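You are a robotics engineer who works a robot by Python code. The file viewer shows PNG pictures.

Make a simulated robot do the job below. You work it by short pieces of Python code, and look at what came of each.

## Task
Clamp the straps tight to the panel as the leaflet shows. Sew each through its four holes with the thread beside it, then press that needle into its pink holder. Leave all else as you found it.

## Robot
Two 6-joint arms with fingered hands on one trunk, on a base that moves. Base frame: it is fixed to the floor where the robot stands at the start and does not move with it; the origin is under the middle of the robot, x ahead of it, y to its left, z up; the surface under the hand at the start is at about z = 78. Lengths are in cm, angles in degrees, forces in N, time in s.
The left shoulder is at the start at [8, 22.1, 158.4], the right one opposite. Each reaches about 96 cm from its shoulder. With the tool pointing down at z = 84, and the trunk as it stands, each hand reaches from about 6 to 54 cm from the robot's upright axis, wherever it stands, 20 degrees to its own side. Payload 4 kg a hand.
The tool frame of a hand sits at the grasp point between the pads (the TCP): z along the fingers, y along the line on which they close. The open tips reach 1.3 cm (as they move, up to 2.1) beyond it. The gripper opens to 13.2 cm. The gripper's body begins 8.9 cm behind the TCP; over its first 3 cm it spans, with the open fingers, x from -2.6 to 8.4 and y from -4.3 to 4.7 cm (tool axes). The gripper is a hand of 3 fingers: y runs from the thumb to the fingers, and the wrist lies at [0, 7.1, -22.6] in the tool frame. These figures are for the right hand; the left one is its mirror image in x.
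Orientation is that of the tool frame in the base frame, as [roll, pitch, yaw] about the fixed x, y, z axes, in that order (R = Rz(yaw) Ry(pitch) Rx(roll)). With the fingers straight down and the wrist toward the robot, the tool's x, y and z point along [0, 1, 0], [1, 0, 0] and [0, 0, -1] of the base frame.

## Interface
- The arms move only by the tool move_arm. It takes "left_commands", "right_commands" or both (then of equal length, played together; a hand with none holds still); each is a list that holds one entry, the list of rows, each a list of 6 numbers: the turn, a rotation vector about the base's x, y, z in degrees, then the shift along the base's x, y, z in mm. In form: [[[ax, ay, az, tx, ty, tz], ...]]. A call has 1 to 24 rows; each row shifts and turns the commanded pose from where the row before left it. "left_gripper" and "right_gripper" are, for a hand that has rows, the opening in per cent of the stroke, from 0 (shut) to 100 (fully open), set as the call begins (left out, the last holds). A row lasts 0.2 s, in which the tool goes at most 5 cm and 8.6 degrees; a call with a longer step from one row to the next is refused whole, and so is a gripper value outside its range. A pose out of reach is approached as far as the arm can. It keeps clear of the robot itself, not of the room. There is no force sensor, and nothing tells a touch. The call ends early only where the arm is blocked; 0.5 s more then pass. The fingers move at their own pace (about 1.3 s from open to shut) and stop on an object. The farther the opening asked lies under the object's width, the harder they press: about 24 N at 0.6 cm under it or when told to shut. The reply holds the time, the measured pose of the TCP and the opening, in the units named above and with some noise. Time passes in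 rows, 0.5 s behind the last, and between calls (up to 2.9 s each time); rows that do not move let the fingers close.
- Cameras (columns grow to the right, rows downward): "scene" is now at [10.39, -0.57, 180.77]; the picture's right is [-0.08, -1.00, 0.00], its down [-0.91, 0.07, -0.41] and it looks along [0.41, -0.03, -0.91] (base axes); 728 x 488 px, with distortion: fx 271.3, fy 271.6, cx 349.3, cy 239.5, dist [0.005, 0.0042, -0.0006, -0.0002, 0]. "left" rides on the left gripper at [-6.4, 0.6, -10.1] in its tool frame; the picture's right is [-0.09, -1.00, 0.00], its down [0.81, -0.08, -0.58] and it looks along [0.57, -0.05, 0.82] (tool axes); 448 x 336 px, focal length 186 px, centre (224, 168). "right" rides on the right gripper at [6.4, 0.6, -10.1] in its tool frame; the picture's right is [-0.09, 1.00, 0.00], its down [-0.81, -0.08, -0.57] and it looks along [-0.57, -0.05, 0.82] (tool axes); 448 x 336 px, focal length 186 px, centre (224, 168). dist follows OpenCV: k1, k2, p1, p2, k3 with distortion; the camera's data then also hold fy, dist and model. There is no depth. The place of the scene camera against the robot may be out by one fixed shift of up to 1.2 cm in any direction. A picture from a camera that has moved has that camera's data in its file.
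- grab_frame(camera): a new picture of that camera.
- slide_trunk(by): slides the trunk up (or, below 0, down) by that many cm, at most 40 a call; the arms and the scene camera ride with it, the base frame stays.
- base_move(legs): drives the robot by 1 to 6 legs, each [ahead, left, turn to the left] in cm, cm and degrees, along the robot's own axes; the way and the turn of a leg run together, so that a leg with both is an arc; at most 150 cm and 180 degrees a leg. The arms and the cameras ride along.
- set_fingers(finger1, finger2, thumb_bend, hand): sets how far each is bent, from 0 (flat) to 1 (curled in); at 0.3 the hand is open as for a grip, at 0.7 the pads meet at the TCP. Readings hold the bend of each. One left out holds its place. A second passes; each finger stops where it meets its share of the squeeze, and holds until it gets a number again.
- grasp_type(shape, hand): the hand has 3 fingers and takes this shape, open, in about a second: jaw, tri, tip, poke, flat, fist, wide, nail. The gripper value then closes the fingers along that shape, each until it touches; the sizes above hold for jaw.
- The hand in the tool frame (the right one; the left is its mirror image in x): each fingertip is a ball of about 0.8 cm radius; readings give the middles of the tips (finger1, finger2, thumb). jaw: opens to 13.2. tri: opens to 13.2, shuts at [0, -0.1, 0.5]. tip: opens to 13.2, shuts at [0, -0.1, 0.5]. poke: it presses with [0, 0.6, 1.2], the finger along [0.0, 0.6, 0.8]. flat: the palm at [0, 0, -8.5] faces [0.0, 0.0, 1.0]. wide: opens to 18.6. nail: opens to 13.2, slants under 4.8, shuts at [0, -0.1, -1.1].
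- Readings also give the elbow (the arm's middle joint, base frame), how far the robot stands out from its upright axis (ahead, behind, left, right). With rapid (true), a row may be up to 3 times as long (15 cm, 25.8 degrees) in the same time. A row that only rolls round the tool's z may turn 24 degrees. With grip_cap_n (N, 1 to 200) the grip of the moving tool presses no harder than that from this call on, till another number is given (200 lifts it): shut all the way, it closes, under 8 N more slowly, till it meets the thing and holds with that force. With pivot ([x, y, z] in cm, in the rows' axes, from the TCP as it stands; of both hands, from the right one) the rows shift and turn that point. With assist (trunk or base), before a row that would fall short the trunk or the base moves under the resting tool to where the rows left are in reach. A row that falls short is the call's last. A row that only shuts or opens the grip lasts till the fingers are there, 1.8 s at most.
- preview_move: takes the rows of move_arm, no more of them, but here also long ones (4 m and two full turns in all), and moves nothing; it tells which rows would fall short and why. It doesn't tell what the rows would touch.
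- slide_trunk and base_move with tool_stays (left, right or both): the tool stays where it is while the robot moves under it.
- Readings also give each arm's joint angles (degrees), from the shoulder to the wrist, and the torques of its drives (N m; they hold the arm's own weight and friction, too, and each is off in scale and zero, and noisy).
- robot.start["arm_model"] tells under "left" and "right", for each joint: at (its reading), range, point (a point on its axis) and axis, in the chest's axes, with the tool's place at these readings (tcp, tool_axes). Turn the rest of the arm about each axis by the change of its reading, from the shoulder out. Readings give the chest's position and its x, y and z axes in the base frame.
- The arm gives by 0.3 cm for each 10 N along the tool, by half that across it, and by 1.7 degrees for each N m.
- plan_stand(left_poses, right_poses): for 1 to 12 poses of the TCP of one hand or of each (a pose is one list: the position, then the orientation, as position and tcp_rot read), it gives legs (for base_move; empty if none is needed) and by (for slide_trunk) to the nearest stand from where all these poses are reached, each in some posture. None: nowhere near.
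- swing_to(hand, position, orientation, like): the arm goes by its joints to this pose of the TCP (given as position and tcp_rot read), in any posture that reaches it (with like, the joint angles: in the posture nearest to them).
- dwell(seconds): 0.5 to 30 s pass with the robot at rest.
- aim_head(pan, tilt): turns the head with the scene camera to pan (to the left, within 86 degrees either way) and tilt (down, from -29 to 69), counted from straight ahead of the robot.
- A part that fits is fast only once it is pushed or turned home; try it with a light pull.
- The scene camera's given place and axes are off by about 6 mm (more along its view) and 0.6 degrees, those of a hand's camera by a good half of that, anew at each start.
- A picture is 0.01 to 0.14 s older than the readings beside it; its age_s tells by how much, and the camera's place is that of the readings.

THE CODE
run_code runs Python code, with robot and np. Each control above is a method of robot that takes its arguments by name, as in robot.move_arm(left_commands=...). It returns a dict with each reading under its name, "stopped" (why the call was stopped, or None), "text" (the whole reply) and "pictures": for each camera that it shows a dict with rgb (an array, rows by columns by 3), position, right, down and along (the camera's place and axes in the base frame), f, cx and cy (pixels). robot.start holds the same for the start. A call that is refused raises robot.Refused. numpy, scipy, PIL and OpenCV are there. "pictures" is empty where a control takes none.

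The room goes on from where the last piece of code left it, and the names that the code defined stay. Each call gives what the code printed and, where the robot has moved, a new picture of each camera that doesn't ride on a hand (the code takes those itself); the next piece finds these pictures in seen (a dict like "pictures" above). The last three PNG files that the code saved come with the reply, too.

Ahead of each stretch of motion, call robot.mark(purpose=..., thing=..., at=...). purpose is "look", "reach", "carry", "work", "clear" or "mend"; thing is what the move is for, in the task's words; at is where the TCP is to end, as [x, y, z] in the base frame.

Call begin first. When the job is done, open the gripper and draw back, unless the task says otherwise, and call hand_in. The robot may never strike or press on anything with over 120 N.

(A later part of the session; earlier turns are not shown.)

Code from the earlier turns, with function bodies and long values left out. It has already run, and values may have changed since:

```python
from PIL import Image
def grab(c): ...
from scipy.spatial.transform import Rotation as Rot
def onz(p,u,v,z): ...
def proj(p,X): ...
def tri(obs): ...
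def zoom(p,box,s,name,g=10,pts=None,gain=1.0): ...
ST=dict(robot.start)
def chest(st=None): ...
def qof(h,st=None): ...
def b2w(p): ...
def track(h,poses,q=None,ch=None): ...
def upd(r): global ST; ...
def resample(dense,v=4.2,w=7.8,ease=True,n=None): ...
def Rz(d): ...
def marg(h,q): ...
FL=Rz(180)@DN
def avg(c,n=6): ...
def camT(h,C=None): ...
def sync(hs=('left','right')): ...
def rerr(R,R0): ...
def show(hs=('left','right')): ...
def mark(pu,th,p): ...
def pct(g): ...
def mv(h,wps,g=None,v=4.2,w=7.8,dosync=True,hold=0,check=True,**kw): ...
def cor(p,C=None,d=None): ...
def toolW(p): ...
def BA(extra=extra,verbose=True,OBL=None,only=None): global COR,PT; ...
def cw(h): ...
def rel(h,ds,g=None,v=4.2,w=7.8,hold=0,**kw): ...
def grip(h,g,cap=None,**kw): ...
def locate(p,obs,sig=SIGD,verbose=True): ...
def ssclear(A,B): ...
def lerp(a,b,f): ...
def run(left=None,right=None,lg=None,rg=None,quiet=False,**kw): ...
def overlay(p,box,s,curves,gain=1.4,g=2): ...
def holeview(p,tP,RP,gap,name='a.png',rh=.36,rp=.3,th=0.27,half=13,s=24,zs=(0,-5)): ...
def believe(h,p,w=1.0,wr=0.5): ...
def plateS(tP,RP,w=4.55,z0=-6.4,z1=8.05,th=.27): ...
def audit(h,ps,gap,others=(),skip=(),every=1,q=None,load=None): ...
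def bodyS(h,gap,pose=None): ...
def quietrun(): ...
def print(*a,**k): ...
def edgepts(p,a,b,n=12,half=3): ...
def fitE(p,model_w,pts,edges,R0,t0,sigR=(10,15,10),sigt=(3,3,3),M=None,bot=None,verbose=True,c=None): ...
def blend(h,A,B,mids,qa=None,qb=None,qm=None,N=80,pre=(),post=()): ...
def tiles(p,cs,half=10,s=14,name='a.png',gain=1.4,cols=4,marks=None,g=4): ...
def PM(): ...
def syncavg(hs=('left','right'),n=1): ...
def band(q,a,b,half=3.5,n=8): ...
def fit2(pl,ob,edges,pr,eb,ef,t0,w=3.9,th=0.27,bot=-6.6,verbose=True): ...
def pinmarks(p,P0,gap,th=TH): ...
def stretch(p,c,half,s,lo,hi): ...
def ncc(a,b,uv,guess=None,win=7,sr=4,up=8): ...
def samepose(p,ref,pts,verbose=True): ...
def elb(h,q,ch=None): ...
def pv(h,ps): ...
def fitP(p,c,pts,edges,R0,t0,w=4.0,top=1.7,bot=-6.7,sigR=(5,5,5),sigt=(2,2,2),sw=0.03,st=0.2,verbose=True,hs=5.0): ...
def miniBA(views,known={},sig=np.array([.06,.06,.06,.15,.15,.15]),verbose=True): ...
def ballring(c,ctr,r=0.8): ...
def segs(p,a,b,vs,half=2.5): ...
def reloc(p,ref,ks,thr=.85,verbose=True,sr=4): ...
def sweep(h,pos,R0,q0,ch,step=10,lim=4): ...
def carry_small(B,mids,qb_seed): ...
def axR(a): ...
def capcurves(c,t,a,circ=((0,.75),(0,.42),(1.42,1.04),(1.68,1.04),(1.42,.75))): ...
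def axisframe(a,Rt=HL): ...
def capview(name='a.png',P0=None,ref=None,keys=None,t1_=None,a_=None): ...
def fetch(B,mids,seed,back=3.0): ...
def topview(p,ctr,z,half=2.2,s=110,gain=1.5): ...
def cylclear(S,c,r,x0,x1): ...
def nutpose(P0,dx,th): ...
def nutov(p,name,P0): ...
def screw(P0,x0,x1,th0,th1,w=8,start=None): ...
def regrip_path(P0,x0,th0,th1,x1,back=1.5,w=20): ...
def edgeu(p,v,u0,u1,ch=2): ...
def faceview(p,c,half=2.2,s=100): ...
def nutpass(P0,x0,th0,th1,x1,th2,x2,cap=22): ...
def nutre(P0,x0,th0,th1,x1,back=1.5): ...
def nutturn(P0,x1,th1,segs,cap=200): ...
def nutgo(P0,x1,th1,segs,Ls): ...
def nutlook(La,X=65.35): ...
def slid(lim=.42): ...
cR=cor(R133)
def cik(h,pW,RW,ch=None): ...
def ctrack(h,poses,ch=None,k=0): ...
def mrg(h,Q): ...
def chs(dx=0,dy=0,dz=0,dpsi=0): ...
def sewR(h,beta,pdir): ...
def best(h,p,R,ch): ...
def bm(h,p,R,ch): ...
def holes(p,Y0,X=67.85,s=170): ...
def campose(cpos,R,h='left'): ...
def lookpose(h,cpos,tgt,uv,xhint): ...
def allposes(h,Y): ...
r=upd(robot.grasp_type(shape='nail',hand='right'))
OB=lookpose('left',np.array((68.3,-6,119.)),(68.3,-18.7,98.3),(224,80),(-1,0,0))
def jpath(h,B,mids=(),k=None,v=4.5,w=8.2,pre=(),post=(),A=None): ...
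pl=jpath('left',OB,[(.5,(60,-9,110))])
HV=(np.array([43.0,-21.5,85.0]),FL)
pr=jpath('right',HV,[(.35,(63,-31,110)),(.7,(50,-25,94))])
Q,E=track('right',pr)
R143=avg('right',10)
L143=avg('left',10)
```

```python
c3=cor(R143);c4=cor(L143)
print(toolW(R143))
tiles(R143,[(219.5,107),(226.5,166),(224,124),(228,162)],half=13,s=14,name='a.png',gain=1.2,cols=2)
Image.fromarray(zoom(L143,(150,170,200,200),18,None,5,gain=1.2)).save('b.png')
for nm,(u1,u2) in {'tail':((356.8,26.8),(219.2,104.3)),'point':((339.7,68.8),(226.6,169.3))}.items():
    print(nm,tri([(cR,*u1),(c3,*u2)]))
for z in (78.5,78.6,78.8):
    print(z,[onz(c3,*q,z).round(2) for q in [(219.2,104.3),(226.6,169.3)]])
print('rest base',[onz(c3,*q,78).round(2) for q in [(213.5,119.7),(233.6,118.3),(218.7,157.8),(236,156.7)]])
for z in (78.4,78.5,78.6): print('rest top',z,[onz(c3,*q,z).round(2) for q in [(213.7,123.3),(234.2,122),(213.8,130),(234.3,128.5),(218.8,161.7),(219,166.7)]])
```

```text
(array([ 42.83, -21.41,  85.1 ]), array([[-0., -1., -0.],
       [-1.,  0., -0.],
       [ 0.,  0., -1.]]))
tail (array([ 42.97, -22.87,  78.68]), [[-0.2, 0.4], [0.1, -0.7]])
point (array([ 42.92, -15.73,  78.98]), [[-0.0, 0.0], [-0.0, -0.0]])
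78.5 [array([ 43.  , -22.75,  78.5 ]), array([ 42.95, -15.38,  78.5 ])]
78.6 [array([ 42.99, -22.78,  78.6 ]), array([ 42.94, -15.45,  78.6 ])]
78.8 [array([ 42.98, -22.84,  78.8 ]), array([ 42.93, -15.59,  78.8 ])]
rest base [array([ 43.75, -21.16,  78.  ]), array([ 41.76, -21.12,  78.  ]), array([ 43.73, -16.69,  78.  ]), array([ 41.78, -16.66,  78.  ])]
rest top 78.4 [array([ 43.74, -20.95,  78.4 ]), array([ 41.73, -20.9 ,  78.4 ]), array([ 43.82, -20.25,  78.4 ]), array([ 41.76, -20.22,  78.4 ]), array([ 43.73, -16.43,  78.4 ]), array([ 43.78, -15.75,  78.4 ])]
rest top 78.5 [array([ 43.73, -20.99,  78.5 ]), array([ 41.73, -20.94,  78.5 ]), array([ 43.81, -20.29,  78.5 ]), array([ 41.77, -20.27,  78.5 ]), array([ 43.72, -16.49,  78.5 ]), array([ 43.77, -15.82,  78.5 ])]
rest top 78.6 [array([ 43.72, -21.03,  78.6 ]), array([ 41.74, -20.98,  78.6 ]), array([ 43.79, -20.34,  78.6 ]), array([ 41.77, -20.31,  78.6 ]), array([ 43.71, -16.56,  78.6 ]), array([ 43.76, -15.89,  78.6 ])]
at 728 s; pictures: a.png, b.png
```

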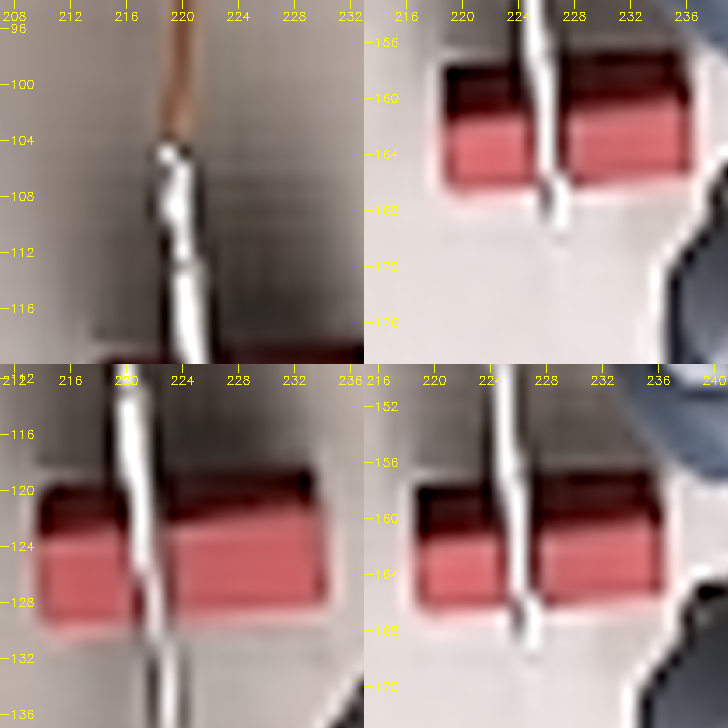

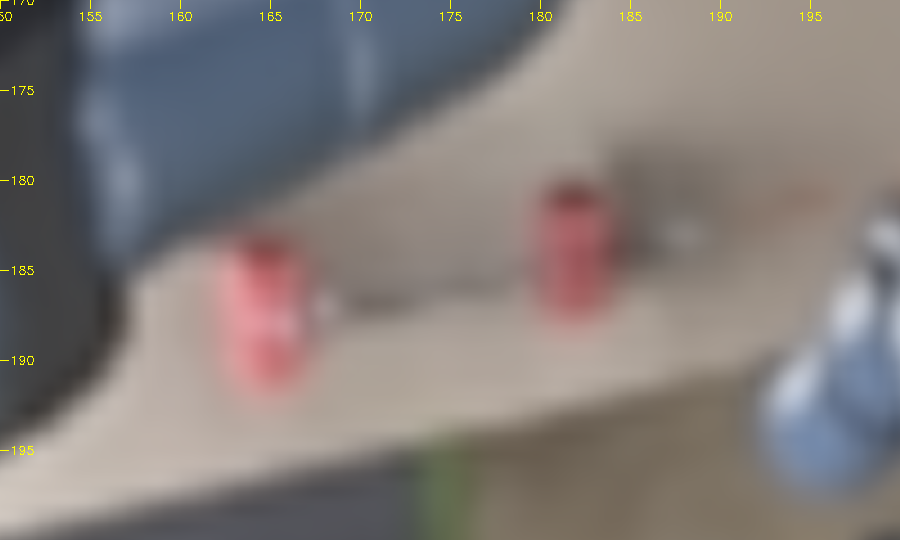

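```python
believe('right',R143)
T1=np.array([43.68,-20.79,80.7])
mark('reach','right needle',T1)
r=upd(robot.grasp_type(shape='jaw',hand='right'))
mv('right',[(T1,FL)],g=2.4,v=1.2,dosync=False,hold=2)
R144=avg('right',10);c3=cor(R144);print(ST['right_fingertips'],toolW(R144)[0])
Image.fromarray(zoom(R144,(170,100,280,230),7,None,10,gain=1.2)).save('c.png')
```

```text
t 730.6
right W [ 43.66 -20.83  80.56] err [-0.02 -0.04 -0.14] rot err [0.01 0.1  0.02] gap 2.6 q [ -30.4  -16.8  120.2  -21.   -69.1 -147.3]
[[1.12, 2.1, 0.5], [-1.17, 1.95, 0.49], [-0.07, -2.11, 0.34]] [ 43.66 -20.83  80.56]
at 731 s; pictures: scene, c.png
```

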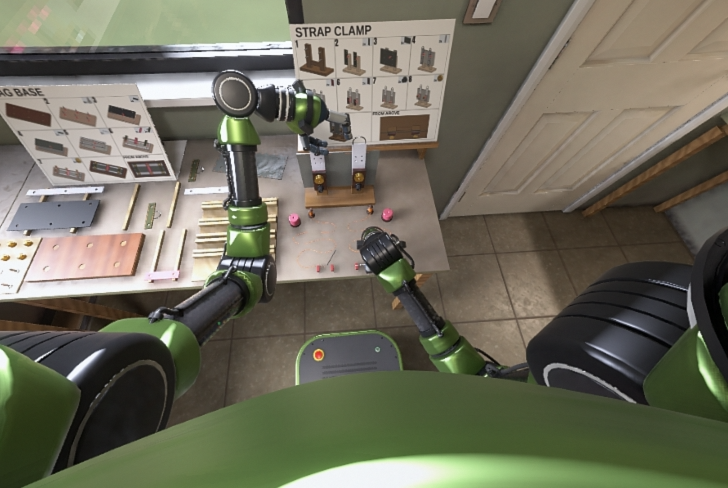

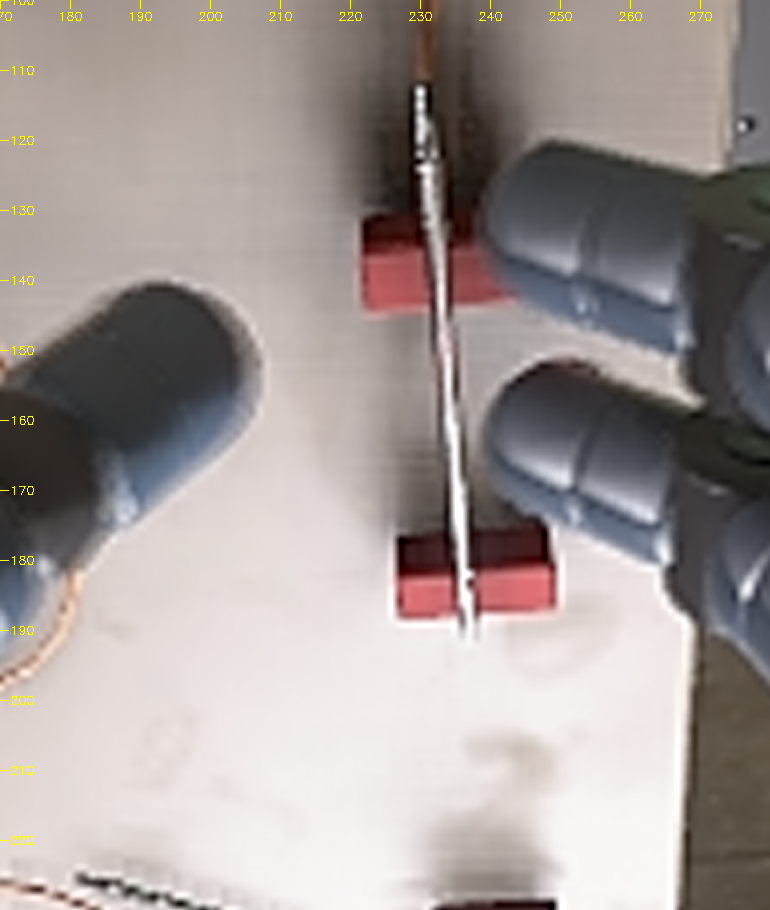

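```python
obsA={(43.75,-21.14,78.):(221.6,131.2),(43.75,-21.14,78.8):(221.6,135.6),(43.75,-20.43,78.8):(222,144.5),(43.74,-16.68,78.):(226.6,176.5),(41.76,-16.68,78.):(248,174.3),(43.74,-16.,78.8):(227,188.3),(41.76,-16.,78.8):(249.3,187)}
locate(R144,obsA);t,R=toolW(R144);print(t,rerr(R,FL))
c3=cor(R144);print([onz(c3,*q,78.91).round(2) for q in [(230,112),(236.8,191.5)]])
cRt=camT('right')
Image.fromarray(overlay(R144,(170,100,280,200),8,[(ballring(cRt,np.array(x)),(255,0,0)) for x in ST['right_fingertips']]+[(proj(c3,np.array(list(obsA))),(0,255,0))],gain=1.2,g=10)).save('c.png')
```

```text
locate [ 0.1   0.13  0.08  0.05 -0.02  0.03] res px [-0.2  0.1 -0.4  0.2  0.2 -0.1 -0.2  0.2  0.3  0.8  0.1 -0.2  0.  -0.3]
[ 43.76 -20.69  80.64] [0.05 0.09 0.05]
[array([ 42.98, -22.89,  78.91]), array([ 42.9 , -15.62,  78.91])]
at 731 s; pictures: c.png
```

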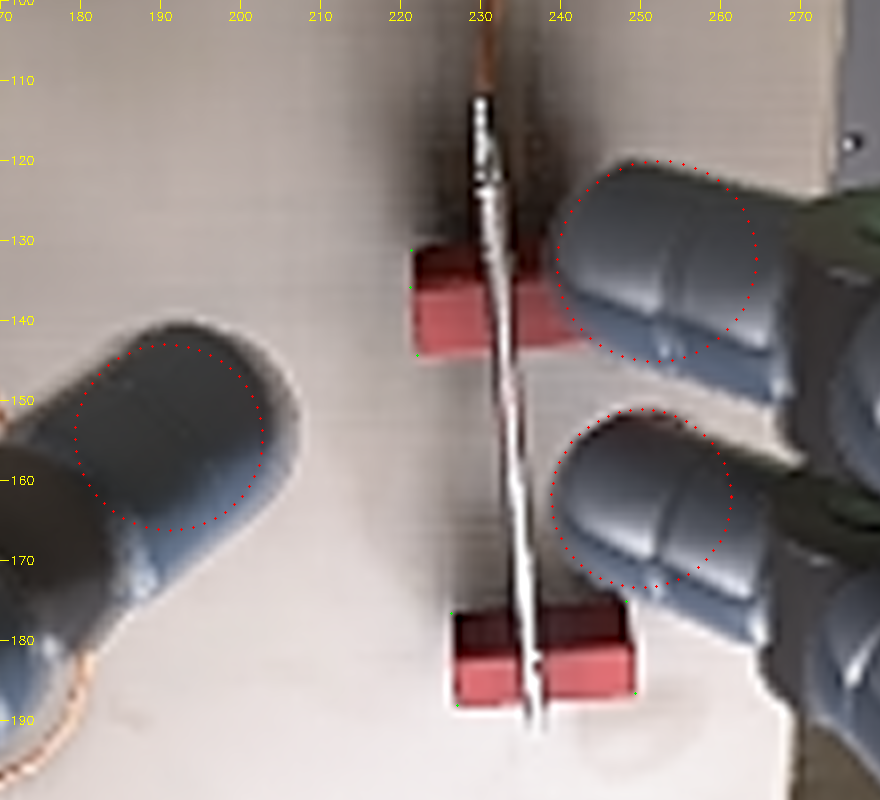

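```python
believe('right',R144)
T2=np.array([43.66,-20.8,79.43])
mark('reach','right needle',T2)
mv('right',[(T2,FL)],v=.5,dosync=False,hold=1);print(ST['right_fingertips'],ST['right_joint torques'])
R145=avg('right',6)
grip('right',0.9,6)
R146=avg('right',6)
Image.fromarray(np.hstack([zoom(x,(185,100,275,215),6,None,10,gain=1.3) for x in (R145,R146)])).save('c.png')
```

```text
t 732.0
right W [ 43.76 -20.84  79.42] err [ 0.1  -0.04 -0.01] rot err [-0.05  0.06 -0.09] gap 2.37 q [ -30.2  -17.1  118.6  -21.2  -67.3 -146.7]
[[1.23, 1.92, 0.46], [-1.17, 1.95, 0.49], [-0.07, -2.11, 0.34]] [-0.2, 5.66, -0.65, 10.63, -0.54, -0.18, -0.05]
t 733.3 gap 0.87 [[1.23, 0.88, 0.39], [-1.14, 0.99, 0.38], [-0.04, -0.99, 0.29]] [0.7, 0.69, 0.68]
at 733 s; pictures: scene, c.png
```

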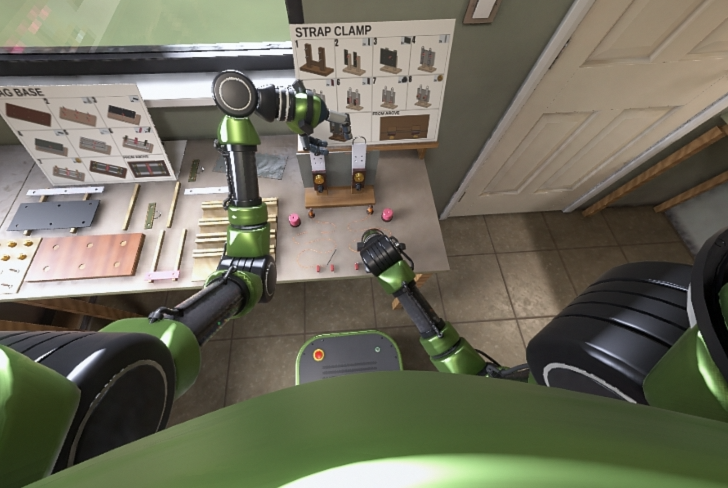

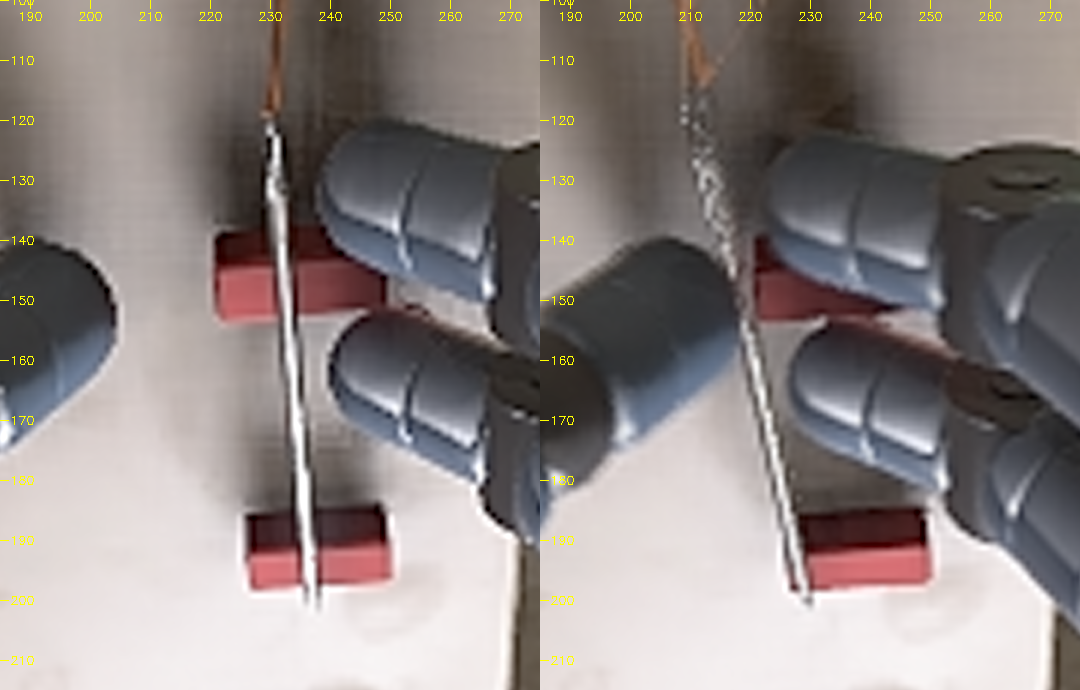

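```python
fr=[grab('right') for i in range(4)]
Image.fromarray(np.hstack([zoom(x,(195,90,255,215),5,None,10,gain=1.3) for x in fr])).save('c.png')
L147=avg('left',10);Image.fromarray(np.hstack([zoom(x,(150,165,210,205),10,None,5,gain=1.2) for x in (L143,L147)])).save('b.png')
R147=avg('right',6);Image.fromarray(zoom(R147,(100,0,300,230),4,None,20,gain=1.3)).save('a.png')
r=upd(robot.preview_move(right_commands=[[[0,0,0,0,0,0]]]));print(ST['right_fingertips'],ST['right_finger_gap'])
```

```text
[[1.23, 0.88, 0.39], [-1.14, 0.99, 0.38], [-0.04, -0.99, 0.29]] 0.87
at 738 s; pictures: scene, c.png, b.png, a.png
```

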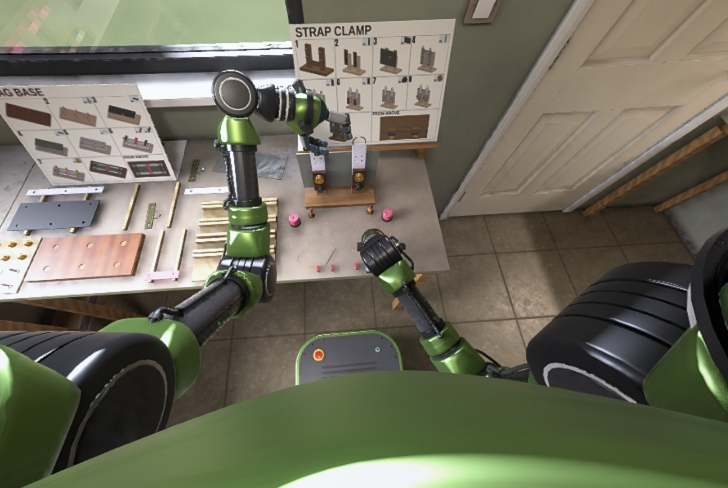

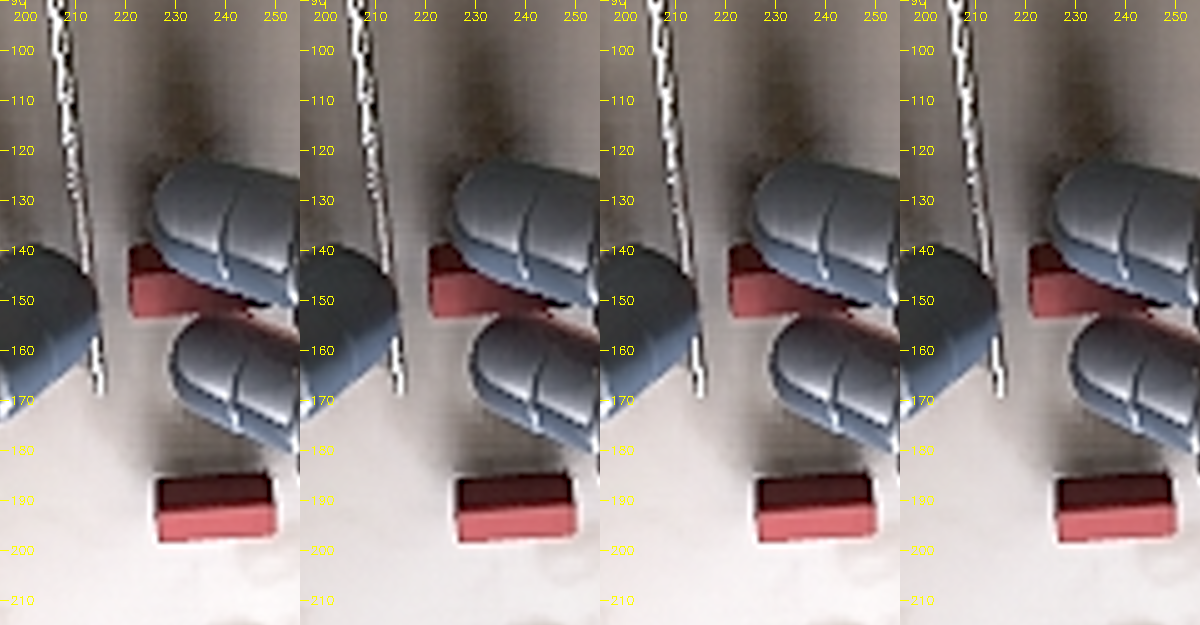

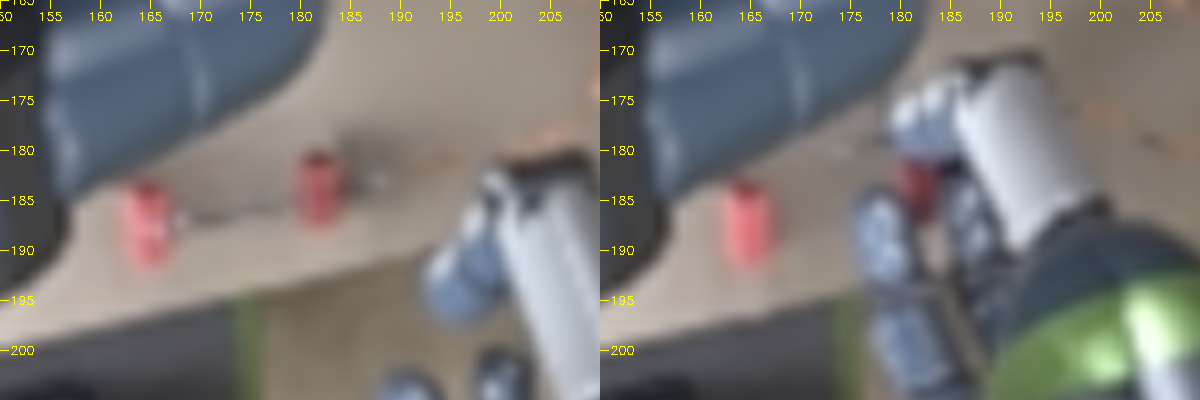

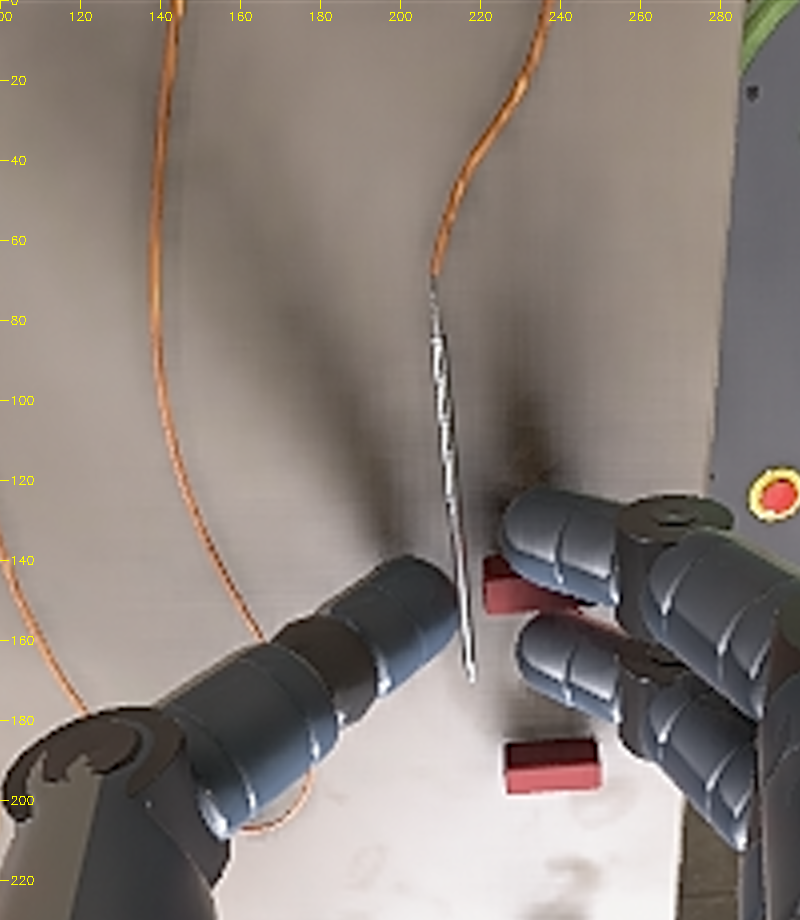

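```python
c3=cor(R147);tl=onz(c3,208.5,69,78.11);pt=onz(c3,218,171,78.11);print(tl,pt,np.linalg.norm(tl-pt))
mark('mend','right needle',(tl[0],tl[1]+1.6,80.5))
mv('right',[(np.array([43.7,-20.9,80.8]),FL),(np.array([tl[0]-.1,tl[1]+1.6,81.2]),FL)],v=1.5,dosync=False)
r=upd(robot.grasp_type(shape='nail',hand='right'))
mv('right',[(np.array([tl[0]-.1,tl[1]+1.6,79.6]),FL)],g=1.5,v=.3,dosync=False,hold=1)
R148=avg('right',6);print(ST['right_fingertips']);Image.fromarray(zoom(R148,(150,60,300,230),5.5,None,20,gain=1.3)).save('a.png')
```

```text
[ 44.01 -25.78  78.11] [ 44.29 -18.52  78.11] 7.267353321536469
t 739.3
right W [ 43.94 -24.35  81.21] err [ 0.03 -0.16  0.01] rot err [ 0.14  0.05 -0.02] gap 0.9 q [ -23.4  -19.1  122.9  -16.7  -67.4 -154.3]
t 742.4
right W [ 43.86 -24.25  79.63] err [-0.05 -0.07  0.03] rot err [0.03 0.09 0.03] gap 1.8 q [ -23.4  -19.3  120.4  -17.1  -64.8 -153.5]
[[1.23, 1.73, -1.12], [-1.21, 1.55, -1.01], [-0.04, -1.68, -1.15]]
at 742 s; pictures: scene, a.png
```

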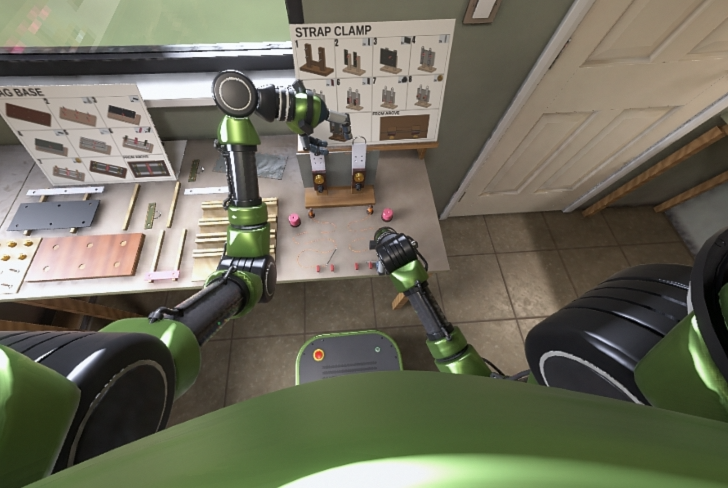

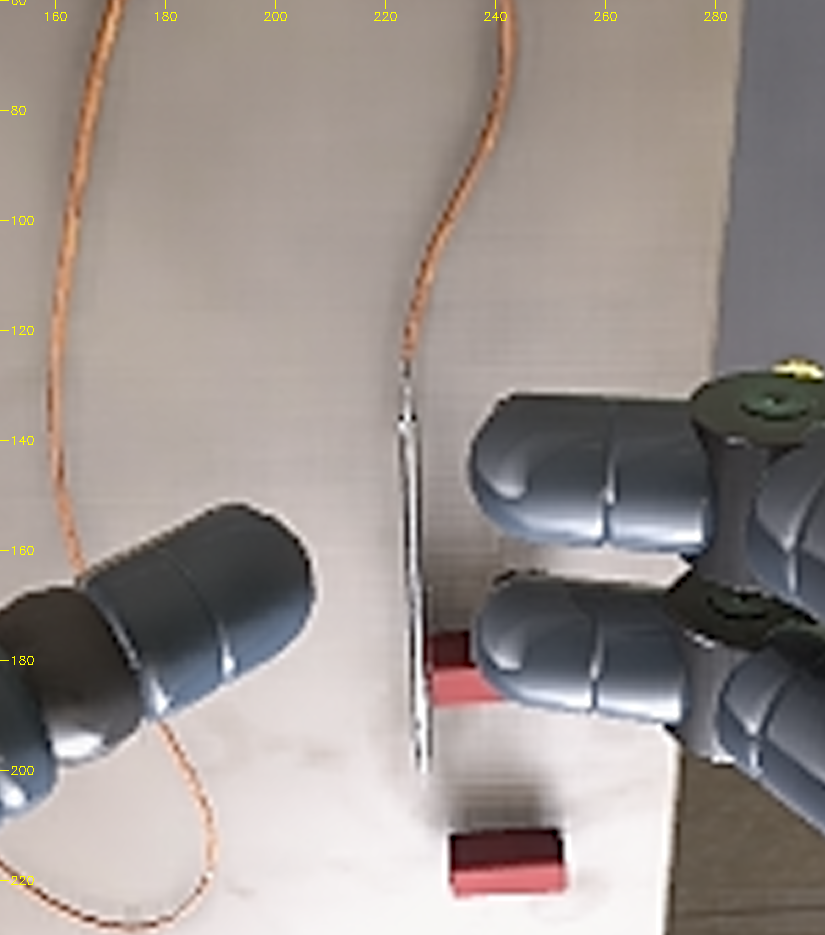

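```python
R149=avg('right',8);print(np.abs(R149['rgb']-R148['rgb'])[100:210,215:235].max())
tiles(R149,[(224,130),(229,182),(227,198),(242,217)],half=14,s=13,name='a.png',gain=1.2,cols=2,marks=[(proj(cor(R149),np.array(list(obsA))),(0,255,0))])
Image.fromarray(overlay(R149,(170,110,280,200),8,[(ballring(cRt,np.array(x)),(255,0,0)) for x in ST['right_fingertips']],gain=1.2,g=10)).save('c.png')
```

```text
237.58333
at 746 s; pictures: a.png, c.png
```

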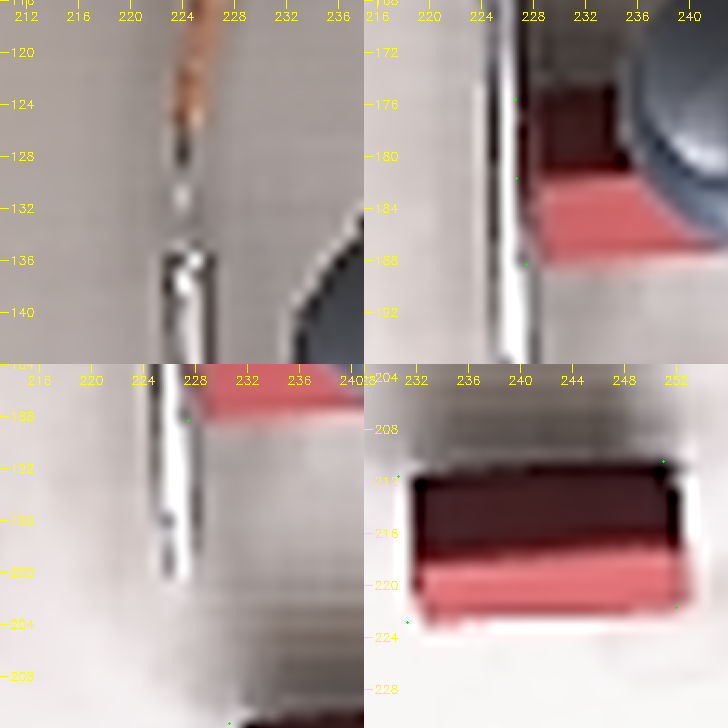

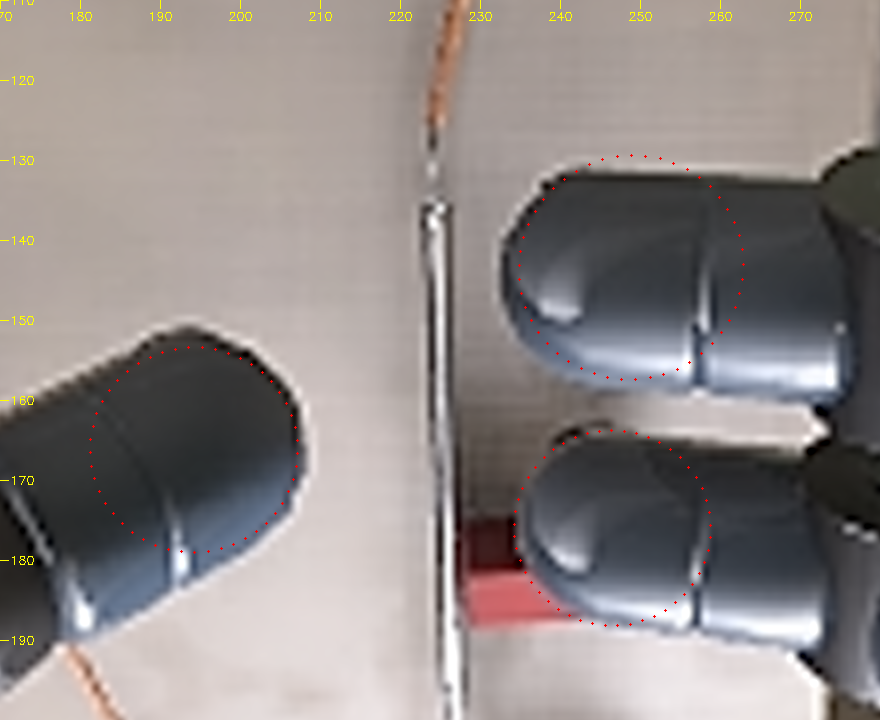

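```python
obs2=dict(zip(obsA,[(227.8,175),(228,182),(228.6,188.5),(231.7,211.7),(252.2,210.7),(232.3,223),(253,221.9)]))
locate(R149,obs2);t,R=toolW(R149);c3=cor(R149)
tl,ey,pt=[onz(c3,*q,78.11) for q in ((224,126),(224.5,135.3),(226.7,200.8))];print(t,tl,ey,pt)
u=(pt-tl)/np.linalg.norm(pt-tl);yaw=np.degrees(np.arctan2(-u[0],u[1]));print(yaw)
believe('right',R149)
T3=tl+u*2.05;T3[2]=77.95;RN=Rz(yaw)@FL
mark('mend','right needle',T3)
mv('right',[(T3+[0,0,.6],RN),(T3,RN)],v=.5,dosync=False,hold=2);print(ST['right_fingertips'],ST['right_joint torques'])
R150=avg('right',6)
for i in range(2):
    rel('right',[(0,0,-.13)],hold=1);print(ST['right_fingertips'],ST['right_joint torques'])
R151=avg('right',6)
Image.fromarray(np.hstack([zoom(x,(180,110,270,215),6,None,10,gain=1.3) for x in (R150,R151)])).save('c.png')
```

```text
locate [ 0.09  0.   -0.02 -0.02 -0.03 -0.02] res px [-0.   0.6 -0.1 -0.2 -0.  -0.1 -0.1  0.  -0.2 -0.2  0.  -0.   0.1 -0.1]
[ 43.95 -24.25  79.61] [ 43.65 -25.58  78.11] [ 43.68 -24.87  78.11] [ 44.08 -18.32  78.11]
-3.3711563506896236
t 747.0
right W [ 43.73 -23.61  77.9 ] err [-0.04 -0.07 -0.05] rot err [-0.02 -0.18 -0.03] gap 1.48 q [ -26.   -19.1  117.4  -21.5  -63.8 -146.1]
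[[1.16, 1.59, -1.0], [-1.19, 1.63, -1.0], [-0.04, -1.68, -1.15]] [-0.23, 5.5, 0.01, 10.76, -0.67, -0.13, -0.06]
t 747.6
right W [ 43.73 -23.51  77.79] err [-0.04  0.02 -0.03] rot err [ 0.02 -0.32 -0.18] gap 1.48 q [ -26.   -19.1  117.2  -21.6  -63.6 -146.1]
[[1.16, 1.59, -1.0], [-1.19, 1.63, -1.0], [-0.04, -1.68, -1.15]] [-1.5, 4.53, 0.11, 10.71, -0.55, -0.15, 0.03]
t 748.2
right W [ 43.81 -23.51  77.65] err [ 0.04  0.02 -0.04] rot err [-0.04 -0.35 -0.17] gap 1.52 q [ -26.   -19.1  117.1  -21.6  -63.4 -146. ]
[[1.16, 1.59, -1.0], [-1.19, 1.63, -1.0], [-0.04, -1.68, -1.15]] [-1.24, 4.62, -0.05, 9.12, -0.33, -0.29, -0.03]
at 748 s; pictures: scene, c.png
```

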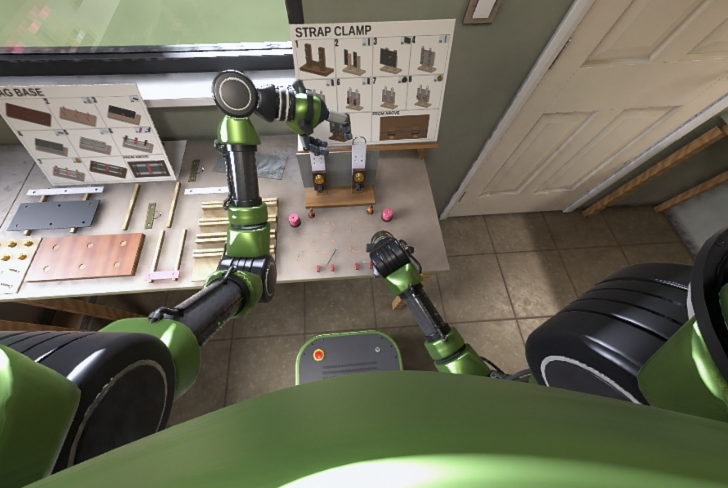

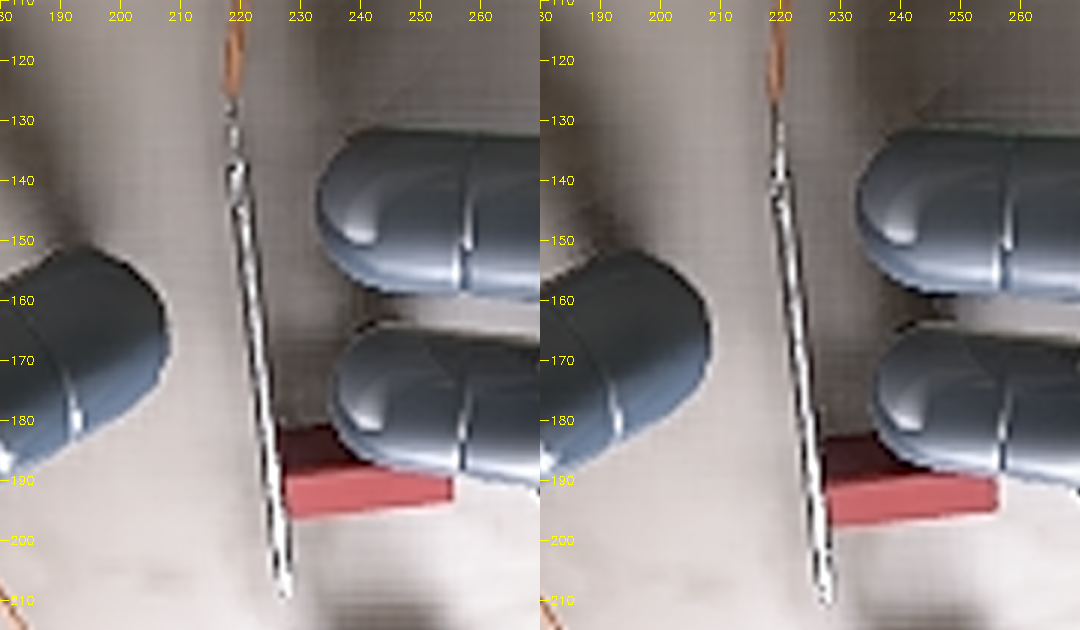

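```python
grip('right',0,5)
R152=avg('right',4)
mark('carry','right needle',cw('right')[0]+[0,0,2.4])
rel('right',[(0,0,2.4)],v=.8,hold=1);print(ST['right_fingertips'])
R153=avg('right',6);L153=avg('left',8)
Image.fromarray(np.hstack([zoom(x,(180,100,270,225),6,None,10,gain=1.3) for x in (R152,R153)])).save('c.png')
```

```text
t 752.4 gap 0.0 [[1.12, 0.56, -1.09], [-1.19, 0.52, -1.05], [-0.01, -0.56, -1.26]] [0.76, 0.76, 0.61]
t 753.8
right W [ 43.8  -23.44  79.94] err [ 0.03  0.09 -0.15] rot err [-0.   -0.36 -0.08] gap 0.0 q [ -26.1  -18.9  120.8  -20.9  -67.1 -147.5]
[[1.26, 0.47, -1.18], [-1.19, 0.53, -1.17], [-0.01, -0.56, -1.26]]
at 754 s; pictures: scene, c.png
```

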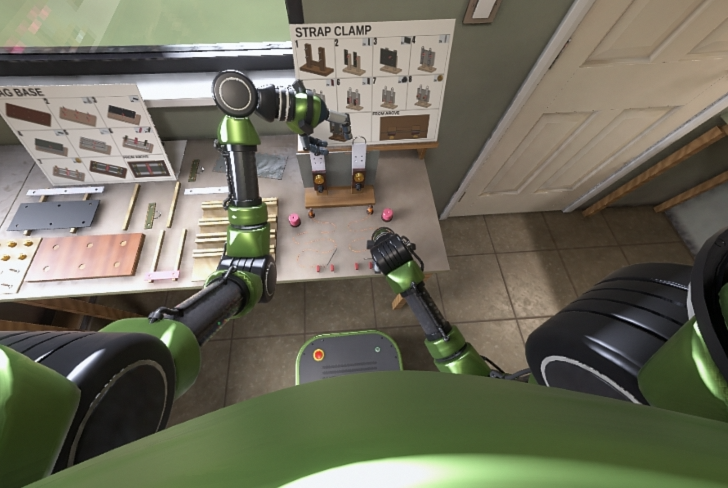

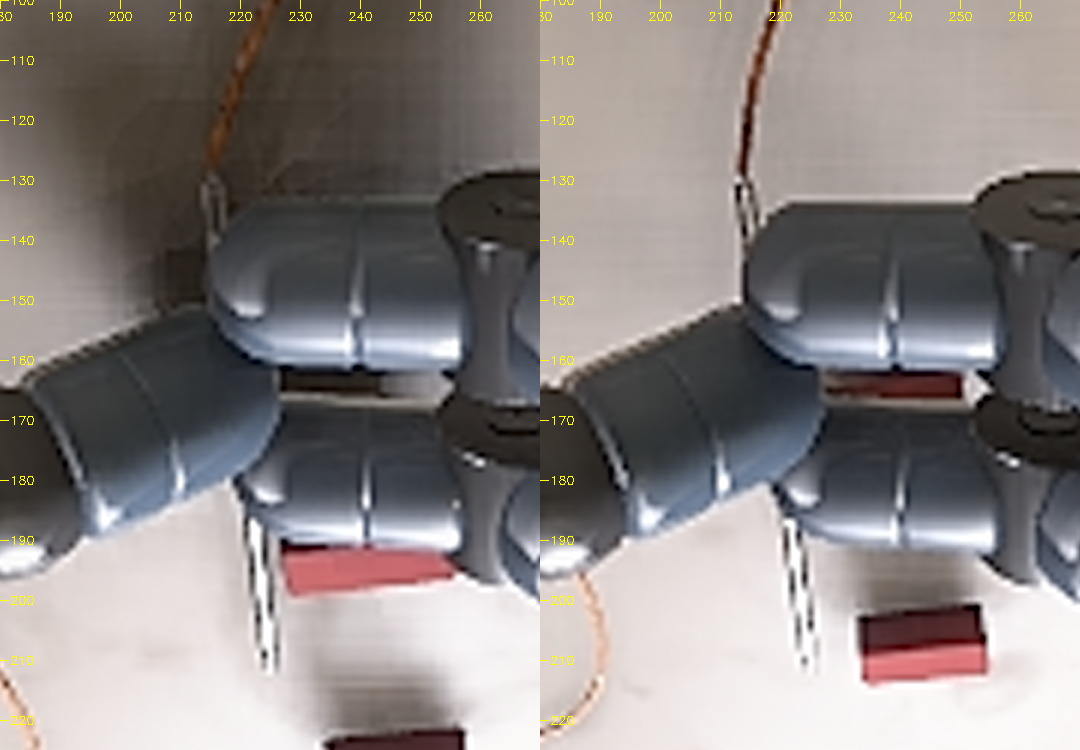

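```python
R154=avg('right',8)
tiles(R154,[(214,134),(224,206)],half=12,s=16,name='a.png',gain=1.2,cols=2)
NL=7.25
def needle1(c,ut,up,L=NL):
    """needle ends in the tool frame from one own picture, taken as parallel to the tool's x-y plane"""
    f=lambda z:np.linalg.norm(onz(c,*ut,z)-onz(c,*up,z))-L
    from scipy.optimize import brentq
    z=brentq(f,-4,4);return onz(c,*ut,z),onz(c,*up,z)
nT,nP=needle1(cRt,(213.3,129.5),(224.5,211.7));print(nT,nP)
for k,v in dict(sRa=(67.88,-17.60,99.18),sRb=(67.88,-19.39,99.21),sRc=(67.88,-17.62,97.38),sRd=(67.88,-19.41,97.41)).items(): PT[k]=np.array(v)
def needlepose(h,P,d,beta,nT,nP,ref='P'):
    """tool pose that puts the needle's point (or tail) at P, pointing along d, the hand leaning by beta"""
    u=(nP-nT)/np.linalg.norm(nP-nT);zw=np.array([0,-np.sin(np.radians(beta)),-np.cos(np.radians(beta))])
    R=Rot.align_vectors([np.array(d,float)/np.linalg.norm(d),zw],[u,[0,0,1]],weights=[1e4,1])[0].as_matrix()
    return np.array(P,float)-R@(nP if ref=='P' else nT),R
dF=Rz(-4)@np.array([1,0,0.]);HD=PT['sRd']+[0,-.06,0]
B=needlepose('right',HD-1.2*dF,dF,-72,nT,nP);print(B,best('right',*B,chest()))
pl_,Rl=cw('right');A=(pl_+[0,0,2],Rl);B0=(B[0]-2*dF,B[1])
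pr=jpath('right',B0,[(.5,(50,-23.5,92))],A=A,pre=[(pl_,Rl)],post=[B],v=3,w=7.5)
SL=bodyS('left',5);audit('right',pr,0.3,others=[SL],every=2);Q,E=track('right',pr);print(min(marg('right',q) for q in Q),[elb('right',q).tolist() for q in Q][::3])
```

```text
[ 1.92 -0.28 -0.31] [-5.33 -0.28 -0.31]
(array([ 61.4 , -18.64,  97.58]), array([[-1.  ,  0.02,  0.07],
       [ 0.07,  0.31,  0.95],
       [ 0.  ,  0.95, -0.31]])) [5, 16, 97, 34, -110, -77] m5 | [5, 16, 97, -146, 110, 103] m5
[ 43.8 -23.5  81.5] [ -25.  -18.  122.  -20.  -69. -150.]  env 2.2 table [19.6] 
[ 44.9 -23.8  84.3] [ -18.  -14.  124.  -11.  -78. -148.]  env 4.9 table [20.2] 
[ 46.2 -24.   86.7] [ -10.  -10.  125.   -4.  -86. -143.]  env 7.3 table [18.3] 
[ 47.6 -24.   89.1] [  -4.   -5.  123.    3.  -94. -135.]  env 9.5 table [17.7] 
[ 49.3 -23.7  91.3] [   0.   -1.  121.    9. -100. -126.]  env 10.7 holdR [17.8] 
[ 51.4 -23.   93.2] [   3.    3.  117.   15. -105. -115.]  env 11.0 holdR [17.4] 
[ 53.8 -21.8  94.9] [   5.    7.  112.   22. -108. -102.]  env 10.0 nutR [14.3] 
[ 56.6 -20.2  96.3] [   5.   10.  107.   28. -110.  -89.]  env 7.5 nutR [11.2] 
[ 60.  -18.5  97.6] [   5.   14.  100.   34. -110.  -77.]  env 4.7 nutR [8.5] 
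[ 61.4 -18.6  97.6] [   5.   16.   97.   34. -110.  -77.]  env 3.4 nutR [8.3] 
4.4973393902422885 [[0.8, -25.3, -36.9], [4.0, -22.9, -37.5], [8.2, -21.9, -37.7], [12.3, -22.0, -37.4], [15.9, -22.5, -36.8], [19.2, -22.8, -35.9]]
at 757 s; pictures: a.png
```

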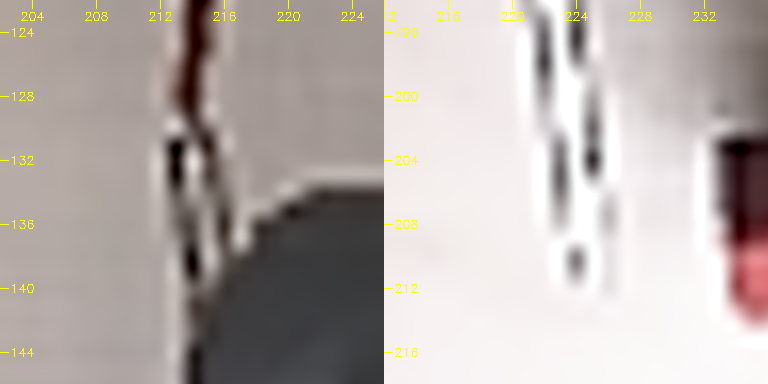

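```python
mark('carry','right needle',B[0])
run(right=pr+[pr[-1]])
R155=avg('right',10);L155=avg('left',12);print(ST['right_fingertips'])
Image.fromarray(zoom(R155,(0,0,448,336),2.2,None,50,gain=1.1)).save('a.png')
Image.fromarray(zoom(L155,(170,40,290,170),7,None,10,gain=1.2)).save('b.png')
Image.fromarray(zoom(R155,(180,180,290,260),9,None,10,gain=1.0)).save('c.png')
```

```text
t 761.1
right W [ 61.39 -18.63  97.61] err [-0.01  0.01  0.03] rot err [0.04 0.05 0.06] gap 0.0 q [   4.8   15.6   98.7   34.4 -110.5  -76.7]
[[1.26, 0.47, -1.18], [-1.19, 0.53, -1.17], [-0.01, -0.56, -1.26]]
at 761 s; pictures: scene, a.png, b.png, c.png
```

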